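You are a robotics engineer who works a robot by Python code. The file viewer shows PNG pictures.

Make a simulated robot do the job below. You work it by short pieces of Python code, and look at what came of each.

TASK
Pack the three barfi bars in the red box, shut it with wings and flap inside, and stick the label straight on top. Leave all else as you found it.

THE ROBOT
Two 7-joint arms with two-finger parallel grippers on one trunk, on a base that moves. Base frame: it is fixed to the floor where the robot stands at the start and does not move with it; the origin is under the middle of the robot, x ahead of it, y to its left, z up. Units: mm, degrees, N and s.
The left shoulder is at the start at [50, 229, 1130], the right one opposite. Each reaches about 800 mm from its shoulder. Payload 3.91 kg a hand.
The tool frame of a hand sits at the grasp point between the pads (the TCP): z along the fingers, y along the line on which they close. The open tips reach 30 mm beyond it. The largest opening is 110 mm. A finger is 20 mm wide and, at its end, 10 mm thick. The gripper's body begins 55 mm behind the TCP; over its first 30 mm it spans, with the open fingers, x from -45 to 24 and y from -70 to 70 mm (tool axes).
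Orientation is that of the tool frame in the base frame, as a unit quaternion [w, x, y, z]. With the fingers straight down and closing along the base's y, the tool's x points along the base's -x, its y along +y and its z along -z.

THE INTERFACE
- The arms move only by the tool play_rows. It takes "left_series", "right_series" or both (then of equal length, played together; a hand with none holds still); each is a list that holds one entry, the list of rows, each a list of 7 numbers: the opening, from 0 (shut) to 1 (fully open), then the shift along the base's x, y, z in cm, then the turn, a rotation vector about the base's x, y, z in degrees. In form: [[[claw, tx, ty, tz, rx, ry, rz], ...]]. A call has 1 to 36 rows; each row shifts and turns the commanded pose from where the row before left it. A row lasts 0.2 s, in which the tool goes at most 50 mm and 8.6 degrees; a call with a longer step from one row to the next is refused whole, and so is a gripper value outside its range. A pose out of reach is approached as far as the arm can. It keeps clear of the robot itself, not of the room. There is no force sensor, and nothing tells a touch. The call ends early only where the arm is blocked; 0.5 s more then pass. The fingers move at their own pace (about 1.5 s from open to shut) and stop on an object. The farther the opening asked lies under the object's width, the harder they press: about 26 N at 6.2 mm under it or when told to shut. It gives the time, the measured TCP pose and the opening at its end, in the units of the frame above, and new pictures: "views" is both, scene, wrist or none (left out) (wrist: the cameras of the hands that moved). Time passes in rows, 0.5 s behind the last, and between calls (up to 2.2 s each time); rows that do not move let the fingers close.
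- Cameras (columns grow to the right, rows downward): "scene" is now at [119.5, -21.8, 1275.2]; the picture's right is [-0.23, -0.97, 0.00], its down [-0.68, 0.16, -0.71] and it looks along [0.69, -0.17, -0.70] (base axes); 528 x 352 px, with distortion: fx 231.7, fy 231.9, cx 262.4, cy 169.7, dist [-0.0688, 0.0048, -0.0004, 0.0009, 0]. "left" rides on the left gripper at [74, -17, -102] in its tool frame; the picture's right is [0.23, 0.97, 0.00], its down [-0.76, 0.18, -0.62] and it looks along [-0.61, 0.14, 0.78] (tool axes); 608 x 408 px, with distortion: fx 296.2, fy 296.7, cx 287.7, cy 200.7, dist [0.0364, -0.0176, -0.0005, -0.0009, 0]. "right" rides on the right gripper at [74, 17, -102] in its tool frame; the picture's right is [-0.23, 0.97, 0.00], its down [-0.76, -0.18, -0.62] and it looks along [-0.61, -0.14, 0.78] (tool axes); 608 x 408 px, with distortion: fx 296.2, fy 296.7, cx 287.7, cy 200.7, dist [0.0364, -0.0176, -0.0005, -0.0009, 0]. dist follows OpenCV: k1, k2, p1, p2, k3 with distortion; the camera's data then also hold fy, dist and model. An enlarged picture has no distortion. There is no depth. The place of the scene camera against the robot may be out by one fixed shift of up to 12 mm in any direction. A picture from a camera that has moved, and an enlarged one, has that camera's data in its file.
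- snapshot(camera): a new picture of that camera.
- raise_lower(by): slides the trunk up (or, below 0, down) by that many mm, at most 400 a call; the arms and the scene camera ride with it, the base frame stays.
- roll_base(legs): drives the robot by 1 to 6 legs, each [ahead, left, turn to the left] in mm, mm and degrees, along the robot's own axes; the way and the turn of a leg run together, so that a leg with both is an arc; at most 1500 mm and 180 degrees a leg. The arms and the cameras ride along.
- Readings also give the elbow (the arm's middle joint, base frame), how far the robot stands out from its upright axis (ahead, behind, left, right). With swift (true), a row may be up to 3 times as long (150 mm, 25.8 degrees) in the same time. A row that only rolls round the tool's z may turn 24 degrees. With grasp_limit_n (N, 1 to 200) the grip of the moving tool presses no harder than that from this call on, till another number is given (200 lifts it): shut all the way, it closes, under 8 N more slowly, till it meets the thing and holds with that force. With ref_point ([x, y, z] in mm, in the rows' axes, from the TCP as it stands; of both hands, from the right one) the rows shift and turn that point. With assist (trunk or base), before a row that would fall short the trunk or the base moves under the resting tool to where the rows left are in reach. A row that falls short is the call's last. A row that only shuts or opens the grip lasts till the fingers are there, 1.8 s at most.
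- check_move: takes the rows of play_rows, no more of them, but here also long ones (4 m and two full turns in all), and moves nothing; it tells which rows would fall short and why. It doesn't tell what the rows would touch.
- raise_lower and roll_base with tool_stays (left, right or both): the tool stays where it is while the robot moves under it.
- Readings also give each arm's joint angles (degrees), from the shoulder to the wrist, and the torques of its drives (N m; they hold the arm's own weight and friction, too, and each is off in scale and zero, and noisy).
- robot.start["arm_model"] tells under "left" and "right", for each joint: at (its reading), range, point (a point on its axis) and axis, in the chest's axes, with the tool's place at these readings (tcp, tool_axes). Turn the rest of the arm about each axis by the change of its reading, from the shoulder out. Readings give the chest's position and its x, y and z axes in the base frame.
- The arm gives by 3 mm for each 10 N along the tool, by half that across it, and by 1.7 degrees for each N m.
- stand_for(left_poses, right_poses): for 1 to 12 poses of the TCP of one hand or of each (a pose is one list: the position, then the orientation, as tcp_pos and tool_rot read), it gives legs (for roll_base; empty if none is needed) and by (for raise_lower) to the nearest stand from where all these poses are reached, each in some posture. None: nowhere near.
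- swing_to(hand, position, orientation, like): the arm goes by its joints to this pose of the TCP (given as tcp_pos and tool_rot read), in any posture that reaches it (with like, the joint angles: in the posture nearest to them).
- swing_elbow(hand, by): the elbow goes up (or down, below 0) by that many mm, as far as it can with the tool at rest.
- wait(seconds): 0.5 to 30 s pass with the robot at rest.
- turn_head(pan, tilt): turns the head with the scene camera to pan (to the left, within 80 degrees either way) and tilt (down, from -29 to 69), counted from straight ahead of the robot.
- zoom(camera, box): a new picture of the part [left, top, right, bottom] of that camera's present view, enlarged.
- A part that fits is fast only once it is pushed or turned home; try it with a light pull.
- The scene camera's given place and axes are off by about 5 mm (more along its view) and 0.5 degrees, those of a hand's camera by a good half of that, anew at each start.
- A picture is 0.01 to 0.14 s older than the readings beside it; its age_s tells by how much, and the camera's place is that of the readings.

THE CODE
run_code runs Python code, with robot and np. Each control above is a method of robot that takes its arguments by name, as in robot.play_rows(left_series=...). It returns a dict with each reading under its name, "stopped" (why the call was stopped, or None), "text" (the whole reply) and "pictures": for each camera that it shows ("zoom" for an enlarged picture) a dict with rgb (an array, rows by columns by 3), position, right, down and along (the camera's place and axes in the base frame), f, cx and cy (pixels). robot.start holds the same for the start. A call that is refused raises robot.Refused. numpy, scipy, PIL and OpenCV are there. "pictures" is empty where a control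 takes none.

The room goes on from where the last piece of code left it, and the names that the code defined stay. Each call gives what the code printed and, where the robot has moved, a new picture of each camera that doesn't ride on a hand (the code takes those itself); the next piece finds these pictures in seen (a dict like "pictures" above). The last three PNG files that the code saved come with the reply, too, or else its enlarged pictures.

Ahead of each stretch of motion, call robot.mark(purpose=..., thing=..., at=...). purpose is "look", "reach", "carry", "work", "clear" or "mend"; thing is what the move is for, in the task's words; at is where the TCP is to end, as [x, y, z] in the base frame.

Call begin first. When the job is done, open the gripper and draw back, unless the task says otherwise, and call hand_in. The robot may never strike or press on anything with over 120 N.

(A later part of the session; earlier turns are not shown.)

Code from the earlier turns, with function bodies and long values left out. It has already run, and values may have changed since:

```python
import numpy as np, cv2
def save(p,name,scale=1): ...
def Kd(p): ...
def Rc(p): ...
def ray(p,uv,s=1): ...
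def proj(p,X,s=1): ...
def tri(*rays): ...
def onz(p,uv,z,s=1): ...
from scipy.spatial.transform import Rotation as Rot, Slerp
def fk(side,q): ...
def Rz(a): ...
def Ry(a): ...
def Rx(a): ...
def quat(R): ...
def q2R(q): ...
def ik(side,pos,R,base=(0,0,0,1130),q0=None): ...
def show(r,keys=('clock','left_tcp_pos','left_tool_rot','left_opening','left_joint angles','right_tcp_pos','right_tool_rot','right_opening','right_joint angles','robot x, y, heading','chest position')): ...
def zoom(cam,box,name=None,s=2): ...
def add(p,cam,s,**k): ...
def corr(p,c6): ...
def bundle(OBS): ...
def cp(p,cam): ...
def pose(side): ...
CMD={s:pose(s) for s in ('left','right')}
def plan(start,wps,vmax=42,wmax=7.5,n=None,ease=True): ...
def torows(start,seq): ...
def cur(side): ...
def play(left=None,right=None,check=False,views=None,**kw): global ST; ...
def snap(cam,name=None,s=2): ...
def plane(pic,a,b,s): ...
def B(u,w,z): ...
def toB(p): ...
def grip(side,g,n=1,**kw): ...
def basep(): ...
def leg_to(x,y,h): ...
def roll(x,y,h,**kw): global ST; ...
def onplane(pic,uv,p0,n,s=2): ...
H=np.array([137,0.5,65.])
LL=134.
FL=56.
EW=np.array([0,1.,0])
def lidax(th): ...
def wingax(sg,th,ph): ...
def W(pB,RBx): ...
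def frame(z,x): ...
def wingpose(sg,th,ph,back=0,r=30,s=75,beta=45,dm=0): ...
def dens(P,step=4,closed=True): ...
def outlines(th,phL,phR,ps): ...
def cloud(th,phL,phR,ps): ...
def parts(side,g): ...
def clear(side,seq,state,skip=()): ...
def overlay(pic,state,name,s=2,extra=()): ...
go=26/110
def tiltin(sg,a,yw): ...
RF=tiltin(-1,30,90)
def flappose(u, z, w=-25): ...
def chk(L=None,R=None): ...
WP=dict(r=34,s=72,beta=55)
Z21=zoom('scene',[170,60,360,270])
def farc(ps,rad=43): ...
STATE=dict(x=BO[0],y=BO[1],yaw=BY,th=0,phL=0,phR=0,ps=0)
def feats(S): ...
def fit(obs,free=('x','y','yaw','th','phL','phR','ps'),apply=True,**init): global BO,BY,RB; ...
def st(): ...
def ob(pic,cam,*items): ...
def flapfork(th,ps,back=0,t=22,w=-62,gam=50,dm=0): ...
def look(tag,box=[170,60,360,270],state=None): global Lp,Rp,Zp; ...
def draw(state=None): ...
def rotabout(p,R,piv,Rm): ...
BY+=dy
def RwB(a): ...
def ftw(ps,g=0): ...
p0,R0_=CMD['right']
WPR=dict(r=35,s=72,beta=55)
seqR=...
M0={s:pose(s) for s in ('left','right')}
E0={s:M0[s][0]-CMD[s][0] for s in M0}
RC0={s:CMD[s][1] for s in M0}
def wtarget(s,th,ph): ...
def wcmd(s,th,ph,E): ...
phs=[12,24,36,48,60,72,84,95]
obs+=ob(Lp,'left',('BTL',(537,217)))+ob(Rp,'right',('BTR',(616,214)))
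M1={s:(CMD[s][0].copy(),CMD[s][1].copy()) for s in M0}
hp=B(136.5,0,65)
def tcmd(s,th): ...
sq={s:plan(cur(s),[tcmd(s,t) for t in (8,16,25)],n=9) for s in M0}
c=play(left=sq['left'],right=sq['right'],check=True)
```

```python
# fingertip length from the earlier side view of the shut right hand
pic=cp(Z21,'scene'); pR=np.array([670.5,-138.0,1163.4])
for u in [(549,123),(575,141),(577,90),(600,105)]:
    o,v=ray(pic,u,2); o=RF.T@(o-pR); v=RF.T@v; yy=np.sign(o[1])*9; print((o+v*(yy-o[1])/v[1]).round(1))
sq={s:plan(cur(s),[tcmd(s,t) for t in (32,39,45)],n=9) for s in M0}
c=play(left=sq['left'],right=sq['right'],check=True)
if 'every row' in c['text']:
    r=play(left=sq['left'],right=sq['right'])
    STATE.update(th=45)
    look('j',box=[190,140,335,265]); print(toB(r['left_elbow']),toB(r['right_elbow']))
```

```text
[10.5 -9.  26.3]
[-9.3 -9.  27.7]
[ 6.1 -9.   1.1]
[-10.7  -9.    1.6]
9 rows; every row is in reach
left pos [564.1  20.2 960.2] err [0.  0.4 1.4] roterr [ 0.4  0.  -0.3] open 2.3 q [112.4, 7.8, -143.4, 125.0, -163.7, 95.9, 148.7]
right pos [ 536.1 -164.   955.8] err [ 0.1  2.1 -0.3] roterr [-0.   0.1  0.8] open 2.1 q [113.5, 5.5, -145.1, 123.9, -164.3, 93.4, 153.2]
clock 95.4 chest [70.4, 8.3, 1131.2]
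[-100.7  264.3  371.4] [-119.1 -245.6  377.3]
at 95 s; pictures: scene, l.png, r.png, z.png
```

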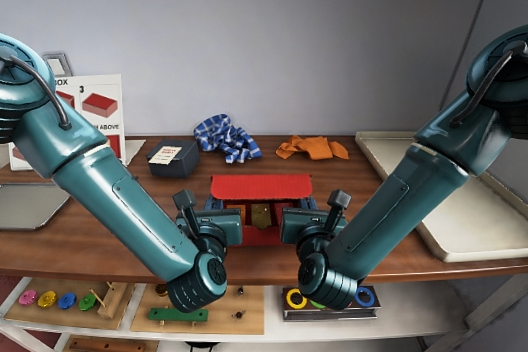

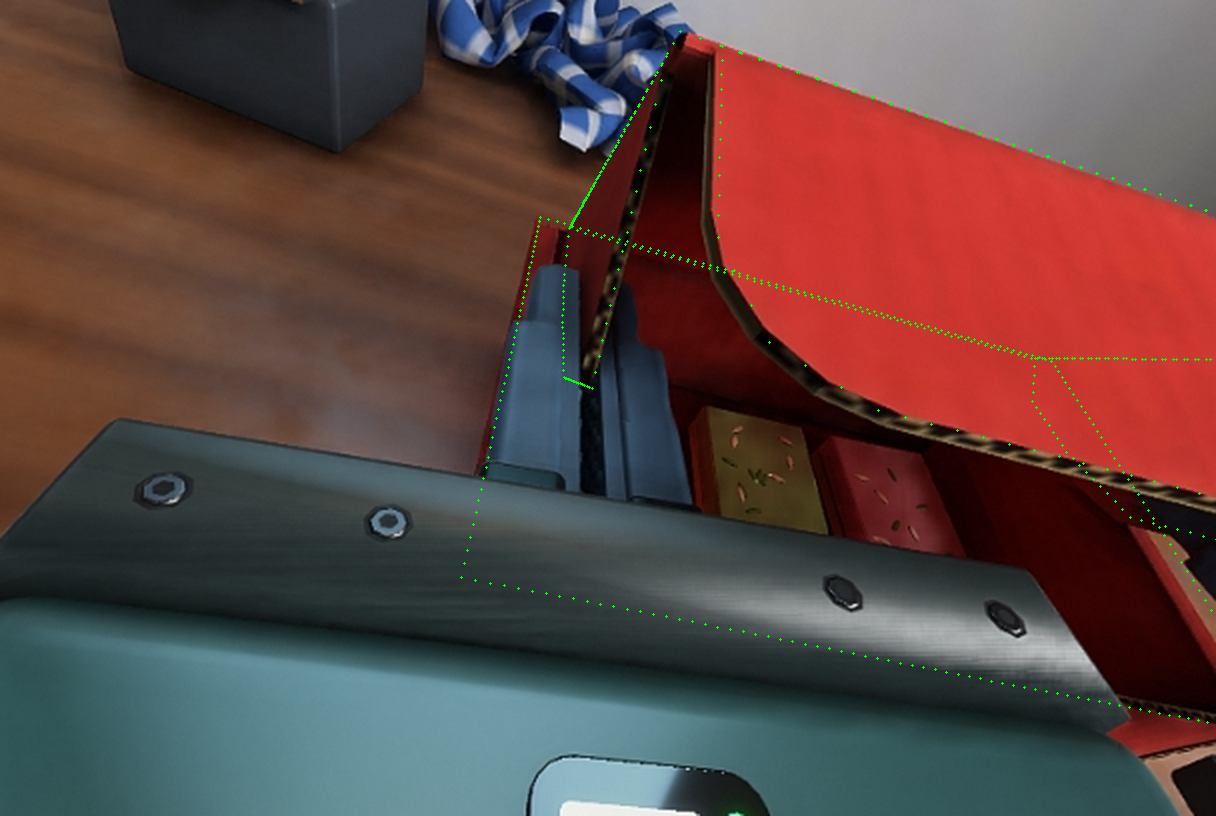

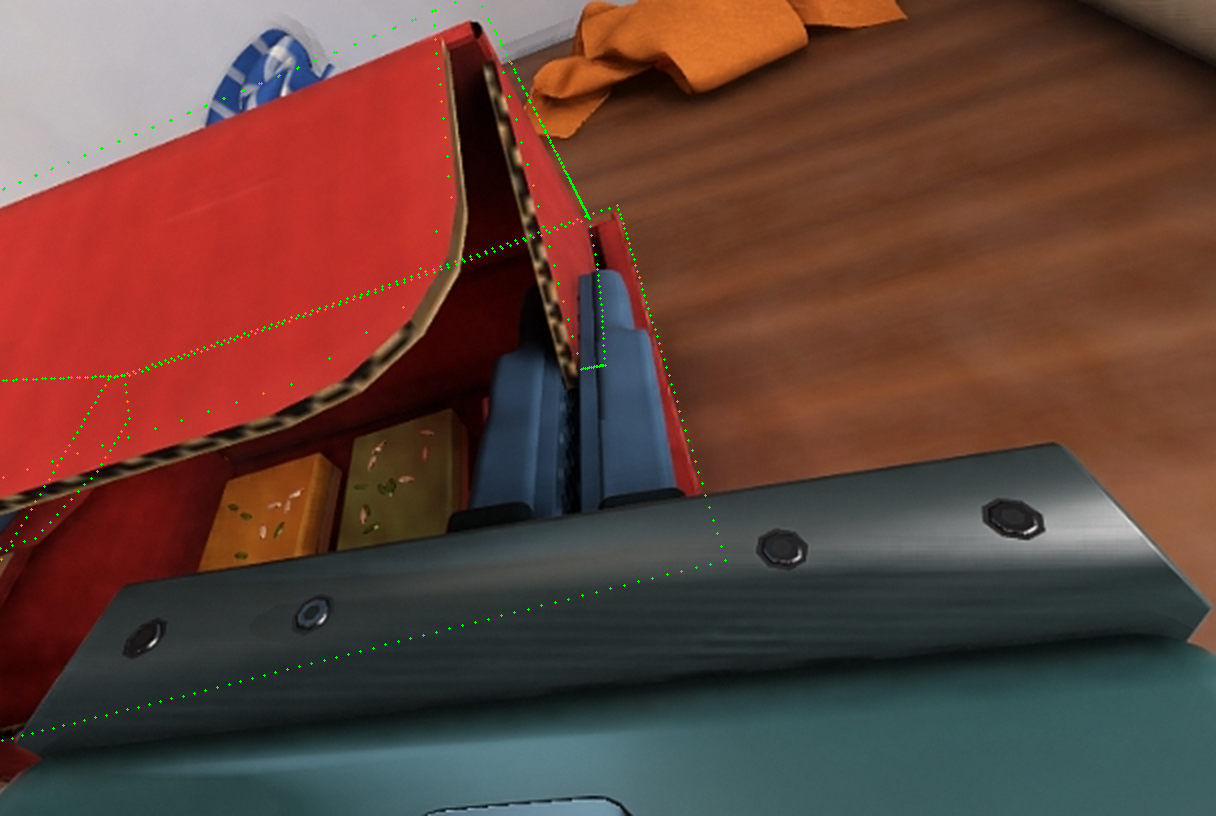

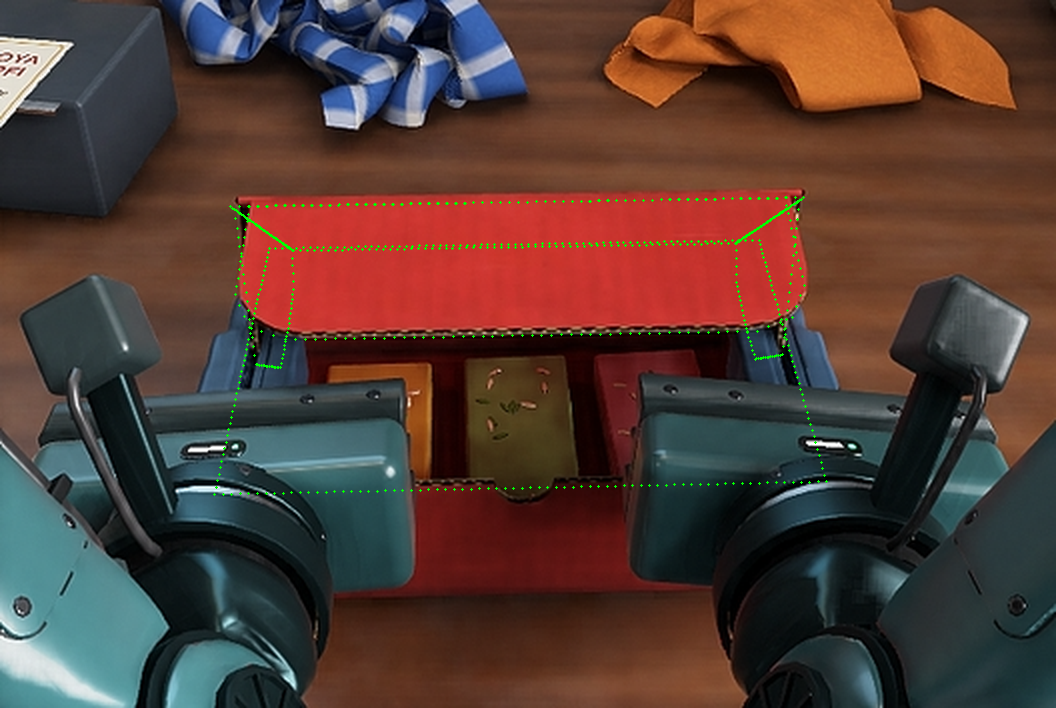

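```python
def pinch(th,ps,w=-25,b=28,a=35,lift=0,dg=0):
    es,en=lidax(th); ef,m=lidax(th+ps); C_=H+LL*es; C_[1]=w
    P1=C_-b*es-1.5*en; P2=C_+a*ef-1.5*m
    y=(P1-P2); g=np.linalg.norm(y); y/=g; z=np.array([y[2],0,-y[0]])
    return W((P1+P2)/2-(27+lift)*z,frame(z,EW))+((g+dg)/110,)
for th,ps in [(45,57),(60,57),(62,80),(62,108),(66,108),(72,108)]:
    p,R,g=pinch(th,ps); zb=Rz(-BY)@R[:,2]; print(th,ps,toB(p),round(np.degrees(np.arctan2(zb[0],-zb[2]))),round(g*110,1),(H+LL*lidax(th)[0]+FL*lidax(th+ps)[0]).round(1))
def wp(sg,th,r,s,beta,dw=0,ph=95,g=20/110):
    p,R=wingpose(sg,th,ph,0,r,s,beta); return (p+Rz(BY)@np.array([0,sg*dw,0]),R,g)
p0,R0_=CMD['right']
pa,Ra,ga=pinch(45,57,lift=30)
def blend(Ra,Rb,t): return Slerp([0,1],Rot.from_matrix(np.array([Ra,Rb])))(t).as_matrix()
w2=wp(-1,45,78,125,75,30)
seqR=[(p0,R0_,20/110)]*2+plan((p0,R0_,20/110),[wp(-1,45,62,108,60,0)+(2.5,),w2+(1.5,),(B(-25,-150,215),blend(w2[1],Ra,0.5),0.4),(pa+[0,-15,12],Ra,ga),pinch(45,57,lift=10)+(2,)],vmax=35)
clear('right',seqR,(45,92,92,57)); 
c=play(right=seqR,check=True)
```

```text
45 57 [ 41.5 -25.  173.8] -13 56.9 [-12.5   0.5 148.1]
60 57 [ 16.6 -25.  145.4] 2 56.9 [-28.9   0.5 106.6]
62 80 [ 12.1 -25.  134.5] 17 50.4 [-15.8   0.5  83.8]
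62 108 [ 12.5 -25.  127.2] 34 39.9 [ 9.   0.5 72.8]
66 108 [  8.4 -25.  118.4] 38 39.9 [ 8.7  0.5 63.8]
72 108 [  3.5 -25.  104.7] 44 39.9 [ 9.6  0.5 50.4]
right clear<25: {('f', 'lid'): (9.7, 26), ('f', 'wingR'): (4.9, 3), ('f', 'flap'): (9.7, 26), ('body', 'flap'): (14.3, 2), ('f', 'walls'): (13.0, 1), ('body', 'walls'): (20.5, 0)}
27 rows; every row is in reach
at 95 s; pictures: scene
```

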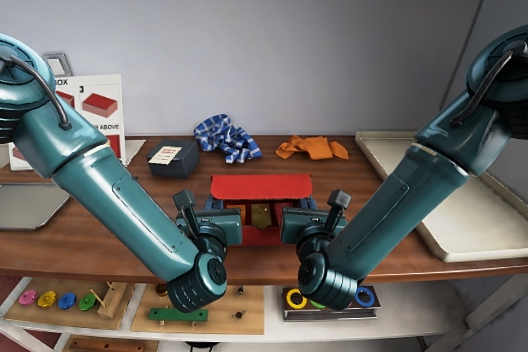

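```python
robot.mark(purpose="reach", thing="lid and flap of the red box", at=pinch(45,57)[0].round().tolist())
r=play(right=seqR)
STATE.update(phR=89)
look('k',box=[190,120,335,265])
```

```text
right pos [ 554.6  -99.3 1045.6] err [-1.1  0.5 -0.2] roterr [ 0.2  0.  -0.1] open 56.7 q [113.2, 6.3, -111.1, 63.2, -51.1, 93.7, -40.5]
clock 101.4 chest [70.7, 5.9, 1129.7]
at 101 s; pictures: scene, l.png, r.png, z.png
```

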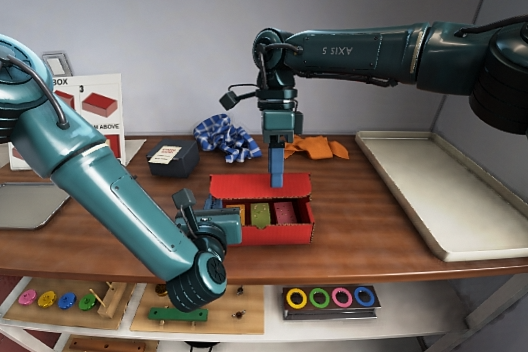

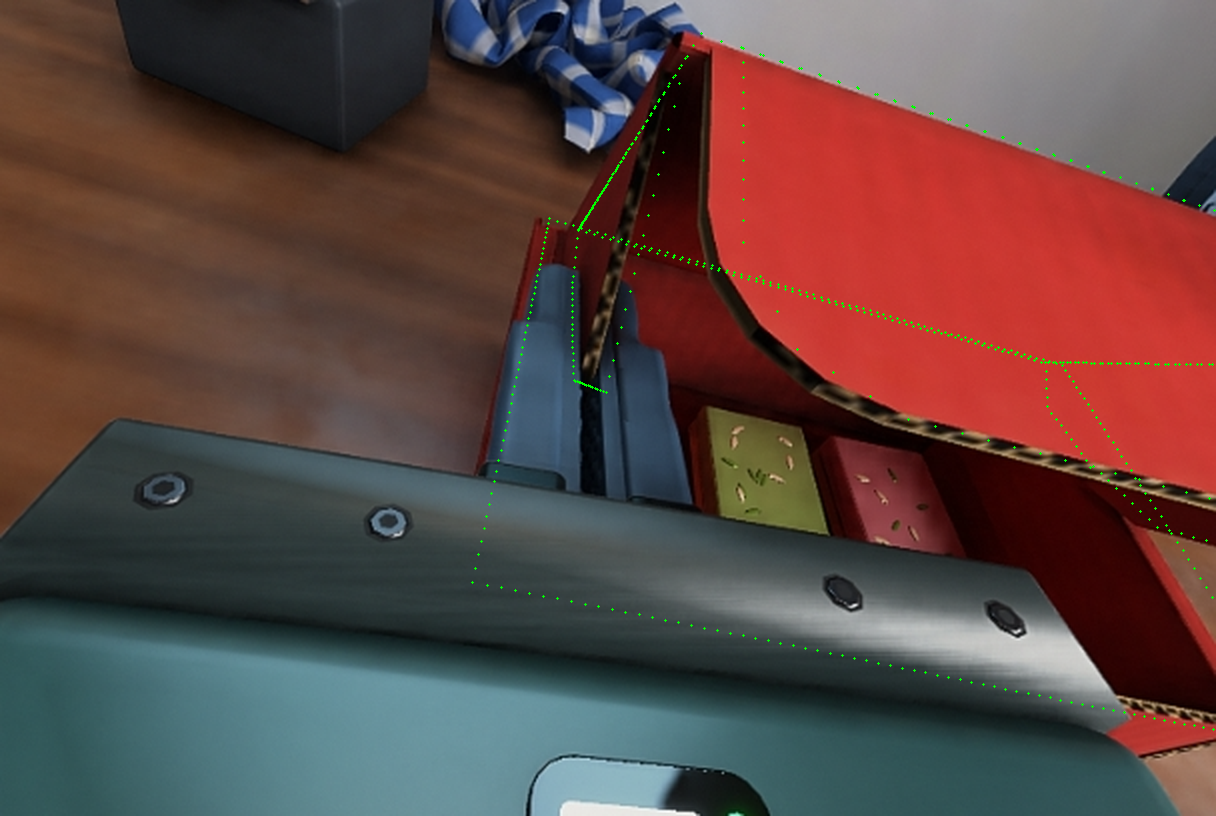

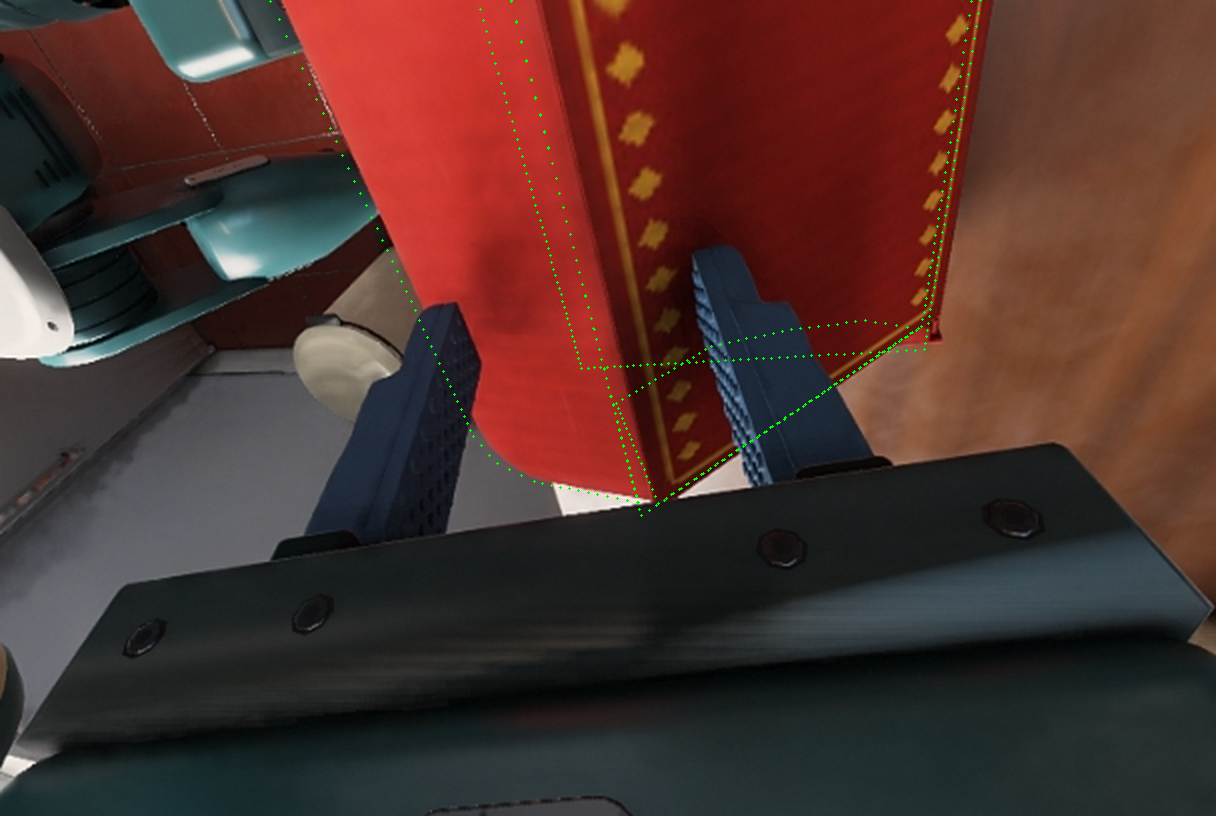

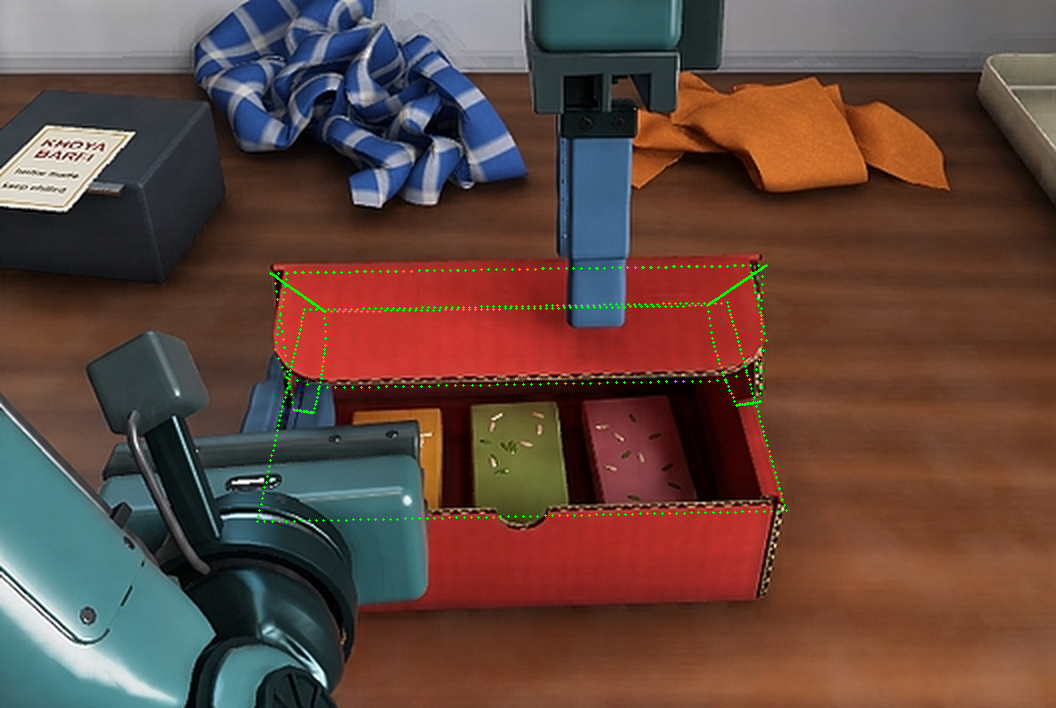

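```python
obs=ob(Zp,'scene',('FTR',(783,498)),('FBR',(767,598)),('lidTR',(761,260)),('lidTL',(274,270)),('ftop',(330,382)),('ftop',(700,374)),('front',(450,511)),('front',(700,502)),('frontbot',(380,610)))
obs+=ob(Rp,'right',('fcrease',(545,20)),('fcrease',(635,420)),('BTR',(942,340)),('ftop',(292,30)),('ftop',(400,262)))
obs+=ob(Lp,'left',('BTL',(537,217)),('lidTL',(681,41)))
S=fit(obs,free=('x','y','yaw','th','ps'))
draw()
print(toB(pose('right')[0]),toB(pinch(STATE['th'],STATE['ps'])[0]),toB(pose('left')[0]))
```

```text
{'x': 520.2, 'y': -69.4, 'yaw': -7.2, 'th': 45.6, 'phL': 95.0, 'phR': 89.0, 'ps': 54.7}
[('FTR', 0.7), ('FBR', 1.8), ('lidTR', 0.1), ('lidTL', 2.1), ('ftop', 0.3), ('ftop', 0.7), ('front', 1.5), ('front', 1.2), ('frontbot', 0.1), ('fcrease', 2.7), ('fcrease', 0.4), ('BTR', 0.1), ('ftop', 0.1), ('ftop', 0.4), ('BTL', 3.2), ('lidTL', 2.1)]
[ 37.9 -25.4 183.3] [ 40.8 -25.  173.3] [31.6 97.1 95.2]
at 101 s; pictures: l.png, r.png, z.png
```

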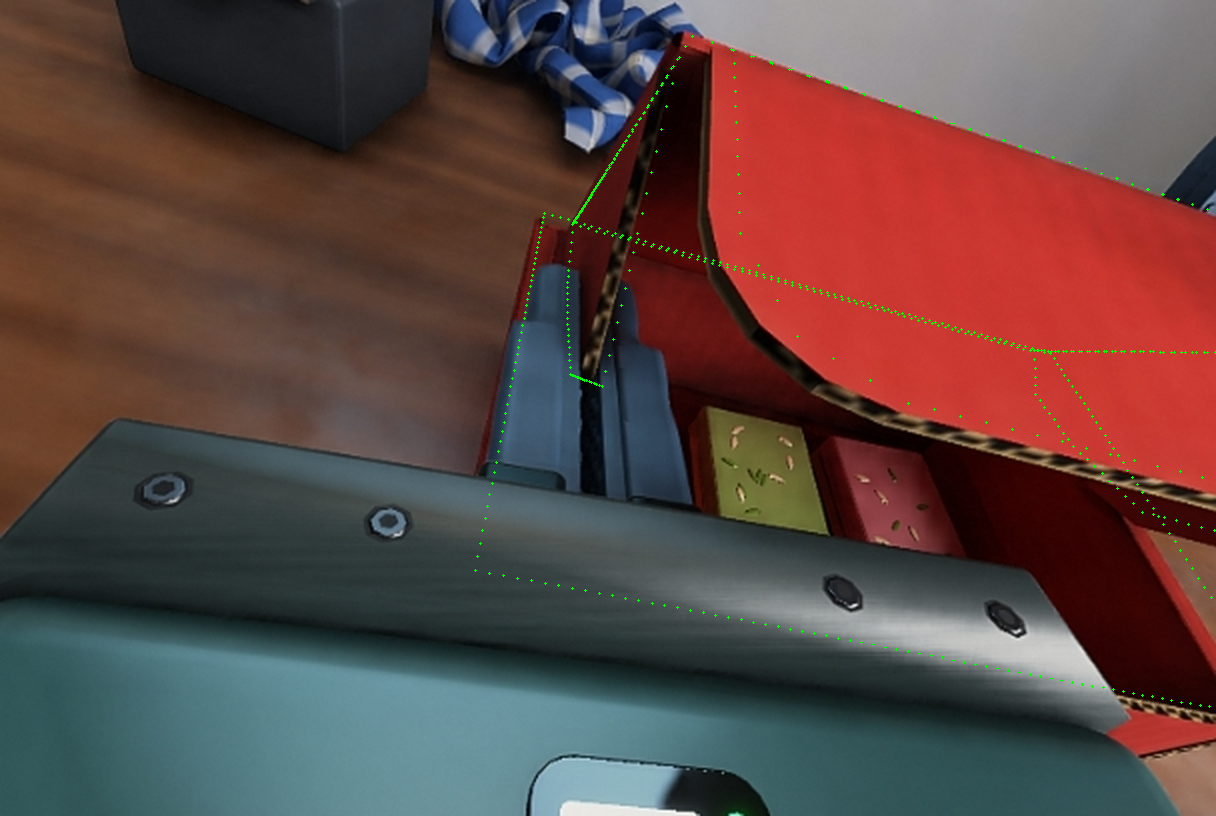

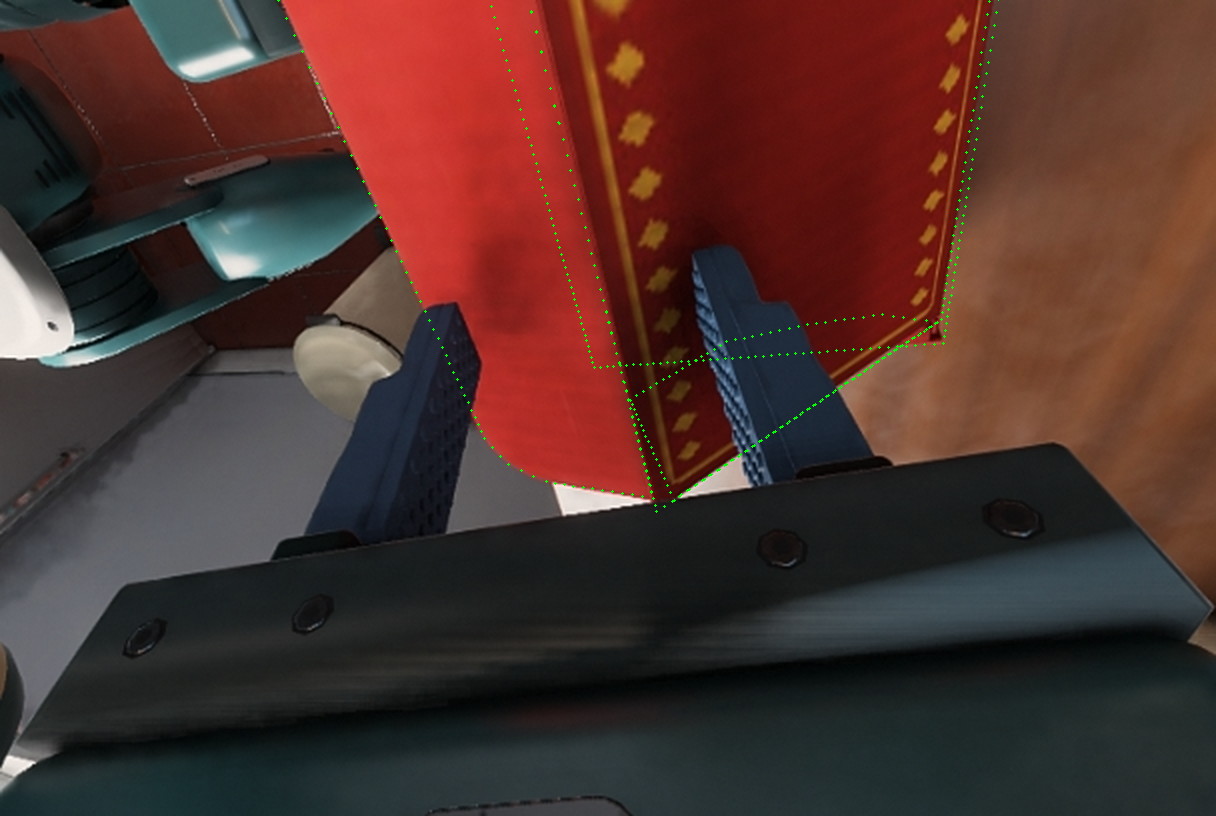

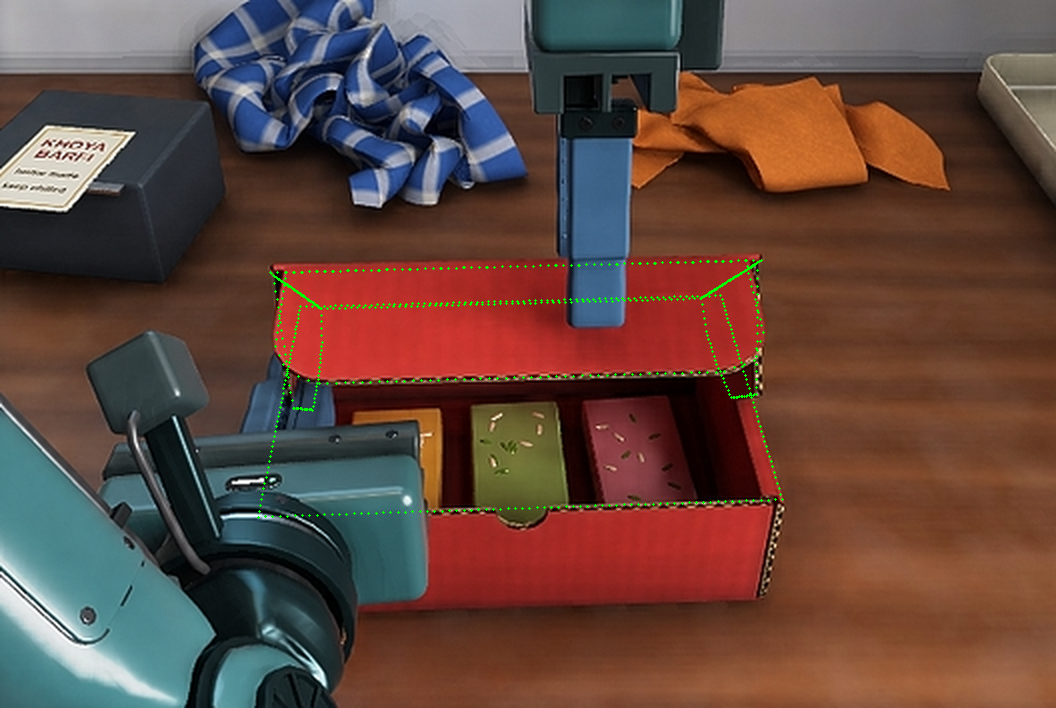

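```python
def backstop(u,w=15,z=38,g=90/110):
    a=np.radians(12); d=np.array([0,-np.sin(a),-np.cos(a)])
    return W(np.array([u,w,z])-27*d,frame(d,[1,0,0]))+(g,)
p0,R0_=CMD['left']; w2=wp(1,45,78,125,75,35); Rb_=backstop(150)[1]
seqL1=[(p0,R0_,20/110)]*2+plan((p0,R0_,20/110),[wp(1,45,62,108,60,0)+(2.5,),w2+(1.5,),(B(20,215,165),blend(w2[1],Rb_,0.45),0.4),(B(140,200,165),blend(w2[1],Rb_,0.9),0.7),backstop(175,90,110),backstop(168,20,55)+(1.3,),backstop(157)+(2,)],vmax=35)
n=len(seqL1); print(n)
ths=np.interp(np.arange(n),[0,11,20,n],[45.6,45.6,60,60])
seqR1=[pinch(t,56) for t in ths]
clear('left',seqL1,lambda i:(ths[i],92,92,56))
def handdist(sl,sr):
    best=(1e9,)
    for i,(a,b) in enumerate(zip(sl,sr)):
        for k,(lo,hi) in parts('left',a[2]).items():
            G=np.array(np.meshgrid(*[np.linspace(l,h,5) for l,h in zip(lo,hi)])).reshape(3,-1).T@a[1].T+a[0]
            T=(G-b[0])@b[1]
            for k2,(lo2,hi2) in parts('right',b[2]).items():
                d=np.linalg.norm(np.maximum(np.maximum(np.array(lo2)-T,T-np.array(hi2)),0),axis=1).min()
                if d<best[0]: best=(round(d,1),i,k,k2)
    print('hands',best)
handdist(seqL1,seqR1)
c=play(left=seqL1,right=seqR1,check=True)
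```

```text
25
left clear<25: {('f', 'lid'): (10.0, 24), ('body', 'lid'): (21.0, 24), ('f', 'wingL'): (5.4, 3), ('body', 'wingL'): (21.1, 24), ('body', 'flap'): (15.1, 2), ('f', 'walls'): (8.0, 24)}
hands (np.float64(24.1), 24, 'wrist', 'body')
25 rows; every row is in reach
at 101 s; pictures: scene
```

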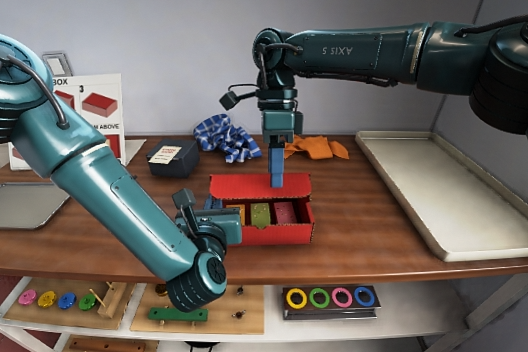

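```python
seqL1=[(p0,R0_,20/110)]*2+plan((p0,R0_,20/110),[wp(1,45,62,108,60,0)+(2.5,),w2+(1.5,),(B(20,225,165),blend(w2[1],Rb_,0.45),0.4),(B(140,215,165),blend(w2[1],Rb_,0.9),0.7),backstop(178,110,110),backstop(170,30,55)+(1.3,),backstop(157,22)+(2,)],vmax=33)
n=len(seqL1)
ths=np.interp(np.arange(n),[0,9,19,n],[45.6,45.6,62,62]); pss=np.interp(np.arange(n),[0,14,21,n],[56,56,72,72])
seqR1=[pinch(t,p) for t,p in zip(ths,pss)]
handdist(seqL1,seqR1)
q=[90,20,-85,50,-90,85,60]; best=[]
for a,b in list(zip(seqL1,seqR1))[-10:]:
    q,e,er,pts=ik('left',a[0],a[1],basep(),q0=q)
    line=np.linspace(pts[3],pts[5],30); T=(line-b[0])@b[1]
    best.append(min(round(float(np.linalg.norm(np.maximum(np.maximum(np.array(lo)-T,T-np.array(hi)),0),axis=1).min())) for lo,hi in parts('right',b[2]).values()))
print('forearm axis to right hand',best)
assert min(best)>55
robot.mark(purpose="work", thing="lid of the red box", at=pinch(62,72)[0].round().tolist())
r=play(right=plan(cur('right'),[pinch(45.6,56)],vmax=6))
r=play(left=seqL1,right=seqR1)
STATE.update(th=62,ps=72,phL=89)
look('l',box=[190,120,335,265])
```

```text
hands (np.float64(41.7), 25, 'wrist', 'body')
forearm axis to right hand [181, 167, 145, 125, 105, 86, 70, 62, 59, 58]
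right pos [ 557.9  -98.7 1036.3] err [0.5 0.6 1. ] roterr [ 0.1 -0.1 -0.3] open 57.4 q [112.2, 5.8, -111.3, 62.6, -51.9, 93.2, -41.4]
clock 102.4 chest [70.5, 5.9, 1129.7]
left pos [679.9 -58.8 925.7] err [ 0.5  2.8 -1. ] roterr [-0.1 -0.   0.4] open 89.8 q [96.0, 5.6, -110.8, 44.9, -61.7, 72.7, 37.4]
right pos [531.1 -94.9 999.2] err [1.7 0.9 0.2] roterr [ 0.1  0.  -0.1] open 53.2 q [121.6, 13.5, -118.4, 97.0, -72.6, 64.8, -17.7]
clock 108.2 chest [68.7, 7.7, 1131.0]
at 108 s; pictures: scene, l.png, r.png, z.png
```

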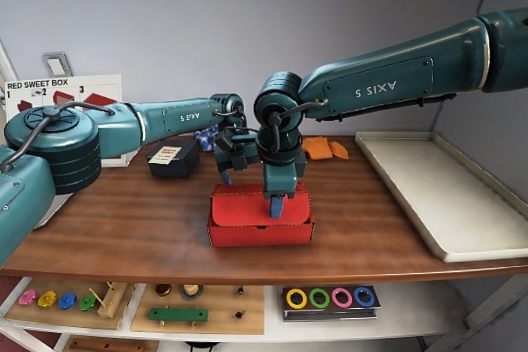

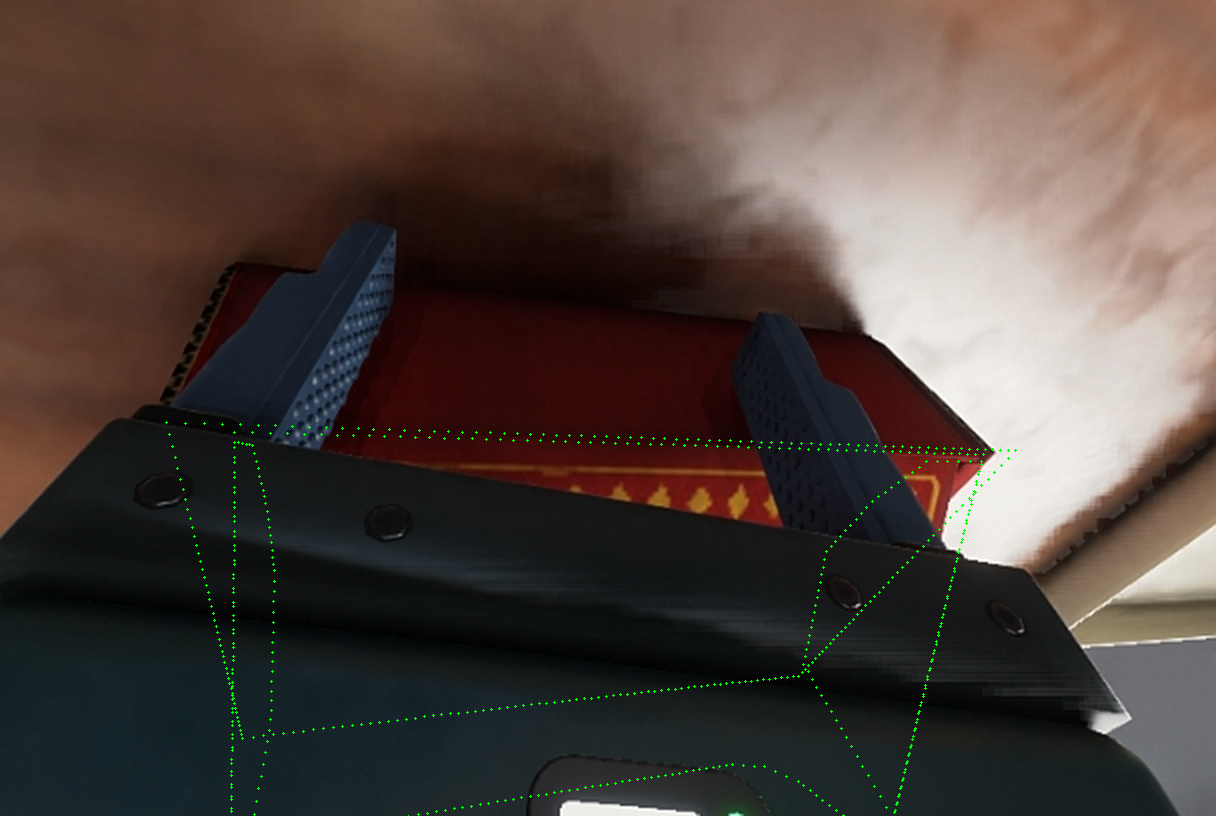

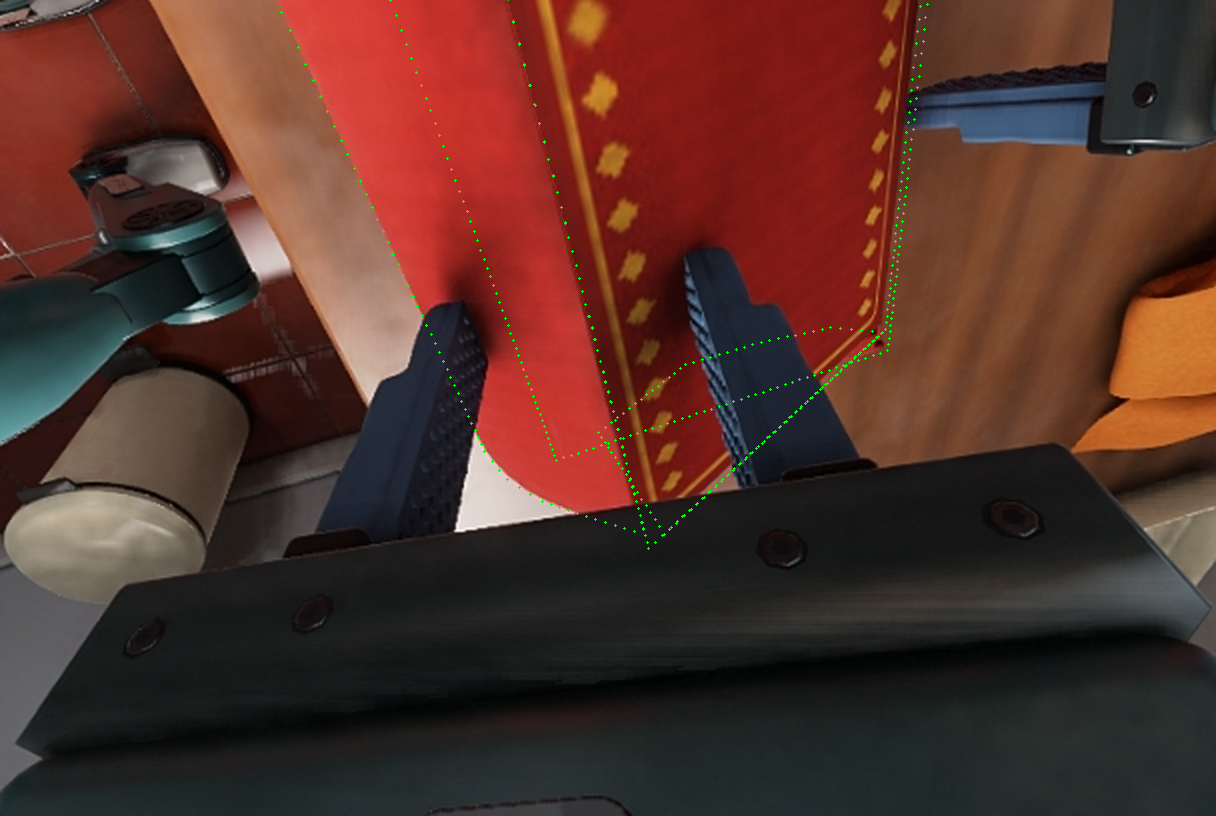

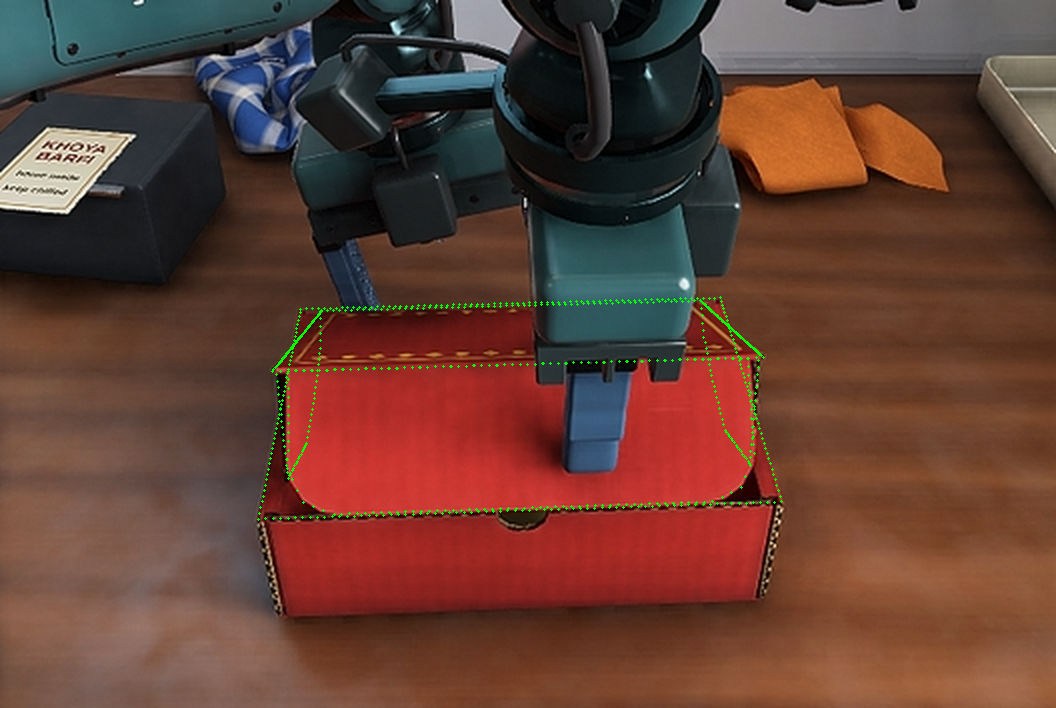

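```python
robot.mark(purpose="work", thing="flap of the red box", at=pinch(62,110)[0].round().tolist())
n=12
pss=np.interp(np.arange(1,n+1),[0,2,n],[72,73,110]); us=np.interp(np.arange(1,n+1),[0,4],[157,149.3])
seqR=[pinch(62,p) for p in pss]; seqL=[backstop(u,22) for u in us]
c=play(left=seqL,right=seqR,check=True)
r=play(left=seqL,right=seqR)
STATE.update(th=62,ps=110)
look('m',box=[195,170,330,260])
```

```text
12 rows; every row is in reach
left pos [672.1 -57.3 928.6] err [0.3 3.3 1.9] roterr [ 0.  -0.1  0.4] open 89.8 q [97.8, 6.7, -113.6, 48.9, -59.5, 70.7, 38.9]
right pos [529.  -93.5 990. ] err [-0.5  2.3  0.9] roterr [0.1 0.2 0.4] open 43.6 q [128.2, 10.4, -126.6, 113.1, -103.5, 54.1, 13.7]
clock 111.3 chest [69.8, 6.5, 1131.8]
at 111 s; pictures: scene, l.png, r.png, z.png
```

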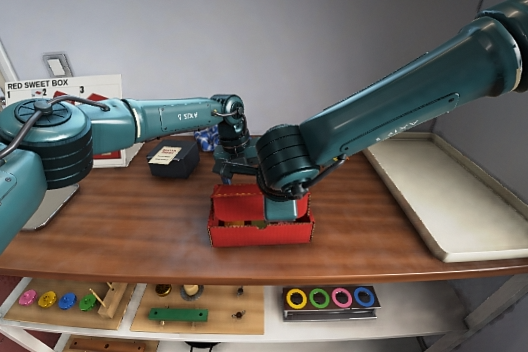

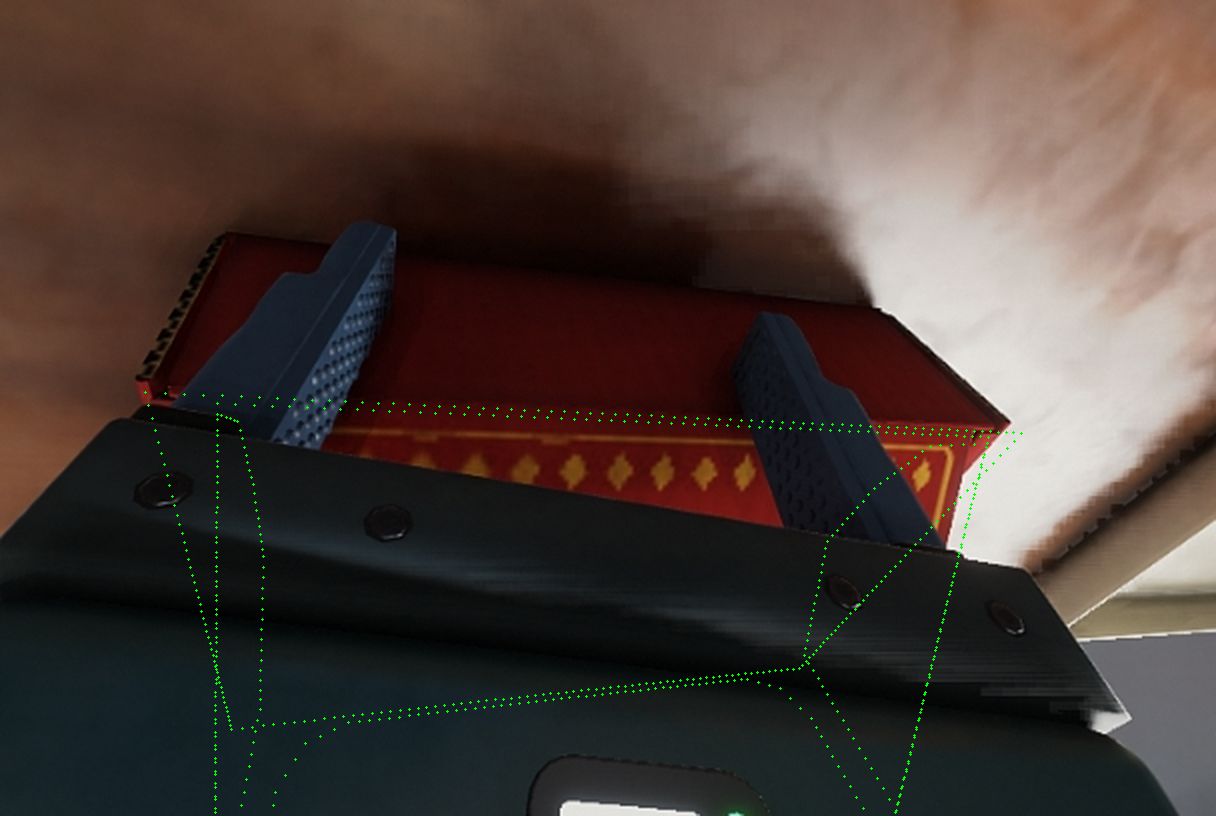

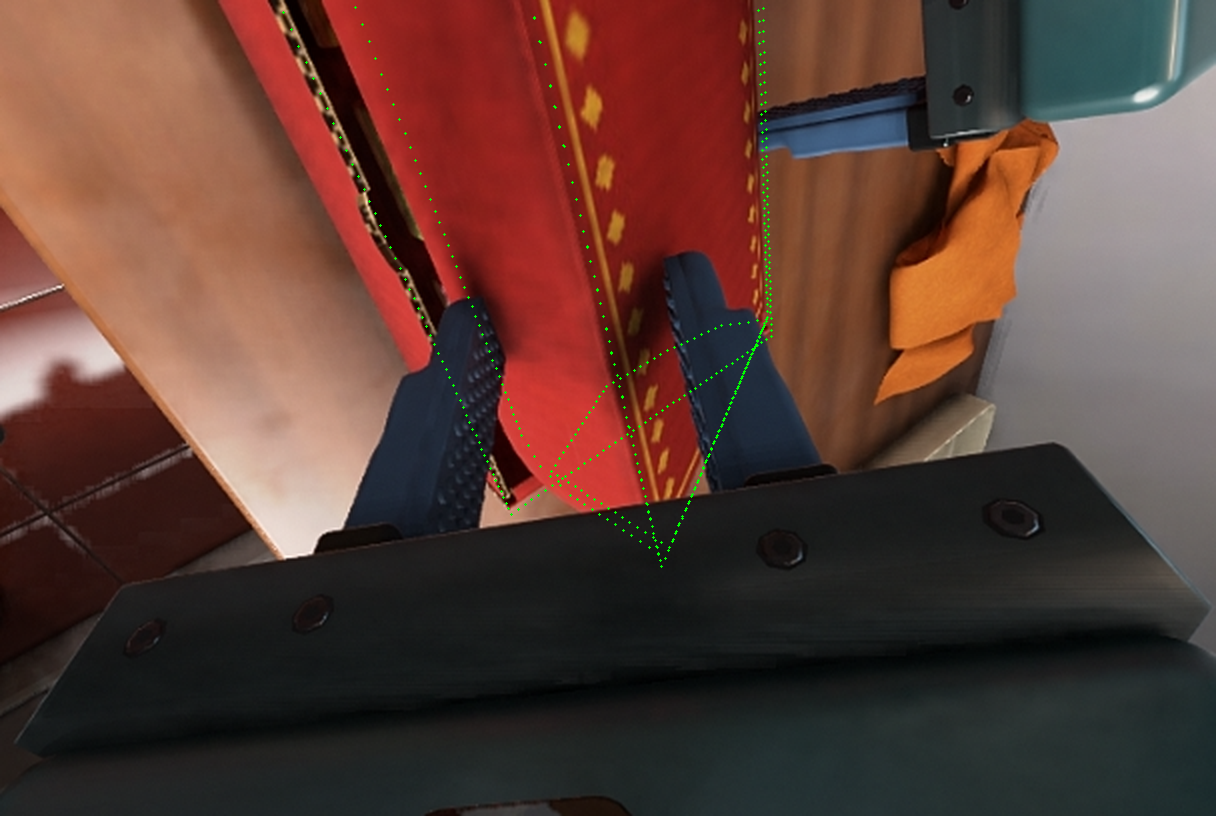

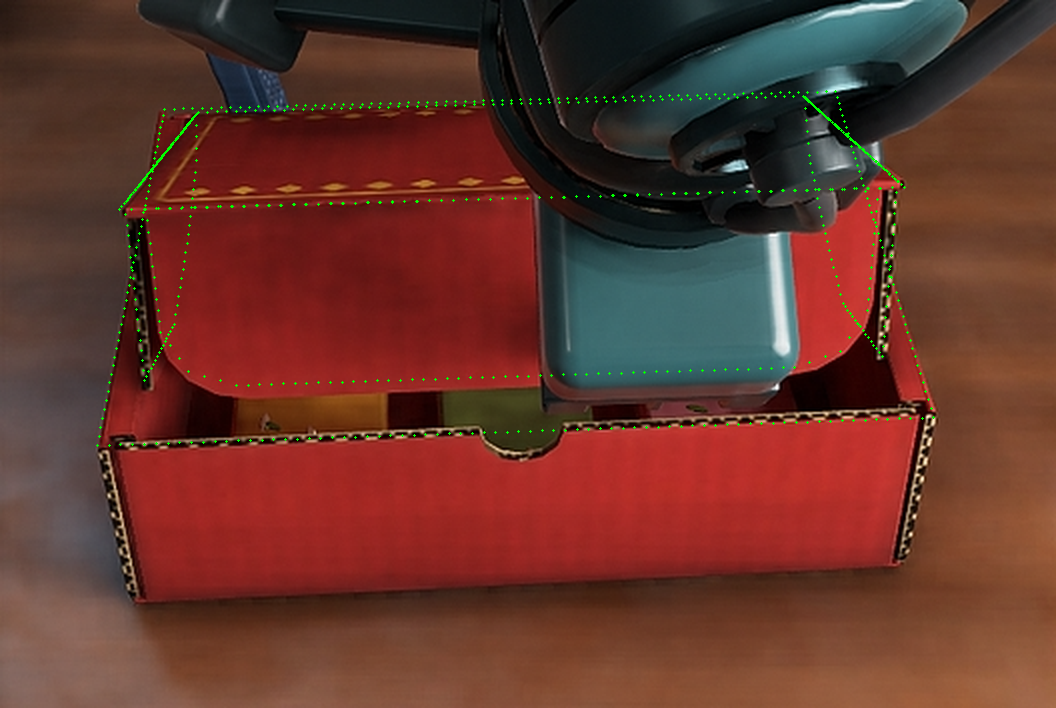

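```python
obs=ob(Zp,'scene',('FTL',(99,447)),('FTR',(936,410)),('FBL',(135,602)),('FBR',(903,564)),('lidTL',(124,210)),('lidTR',(903,184)),('ftop',(240,396)),('ftop',(520,387)),('front',(300,437)),('front',(800,416)))
obs+=ob(Rp,'right',('fcrease',(525,20)),('fcrease',(635,450)),('ftop',(325,20)),('ftop',(420,235)),('front',(283,20)),('front',(350,160)),('FTR',(510,510)))
obs+=ob(Lp,'left',('BTL',(137,382)),('BTR',(1011,427)))
S=fit(obs,free=('x','y','yaw','th','ps'),apply=False)
Sx=S; tipB=H+LL*lidax(S['th'])[0]+FL*lidax(S['th']+S['ps'])[0]; print(tipB, toB([S['x'],S['y'],862.3]))
r=robot.snapshot(camera='right'); print(r['text'][:600])
```

```text
{'x': 519.8, 'y': -69.4, 'yaw': -6.4, 'th': 61.8, 'phL': 89.0, 'phR': 89.0, 'ps': 104.0}
[('FTL', 1.0), ('FTR', 1.5), ('FBL', 1.6), ('FBR', 1.5), ('lidTL', 2.0), ('lidTR', 0.3), ('ftop', 1.4), ('ftop', 0.6), ('front', 0.1), ('front', 0.1), ('fcrease', 1.1), ('fcrease', 0.3), ('ftop', 0.8), ('ftop', 0.2), ('front', 1.5), ('front', 1.1), ('FTR', 1.4), ('BTL', 3.0), ('BTR', 1.2)]
[ 5.16  0.5  73.92] [-0.4 -0.   0. ]
taken
at 111 s; pictures: none, as the robot has not moved
```

```python
STATE.update(x=Sx['x'],y=Sx['y'],yaw=-6.7); BO=np.array([Sx['x'],Sx['y'],862.3]); BY=-6.7
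g=pinch(62,112)[2]; print(g*110)
seqR=[pinch(62,111)[:2]+(g,),pinch(62,112),pinch(62,112),pinch(62,112)]+[pinch(t,112) for t in (62.7,64,65.5,67,68.5,69.5,70)]
clear('right',seqR[-1:],(70,89,89,112))
r=play(right=seqR)
STATE.update(th=70,ps=110)
look('m',box=[195,170,330,260])
```

```text
38.160117335882326
right clear<25: {('f', 'lid'): (1.6, 0), ('f', 'flap'): (0.8, 0), ('f', 'walls'): (4.2, 0)}
right pos [520.6 -92.6 970.4] err [-1.6  2.2 -0.3] roterr [ 0.2 -0.1  0. ] open 38.0 q [126.4, 7.3, -129.7, 119.1, -122.0, 58.5, 31.7]
clock 113.9 chest [70.0, 6.5, 1131.4]
at 114 s; pictures: scene, l.png, r.png, z.png
```

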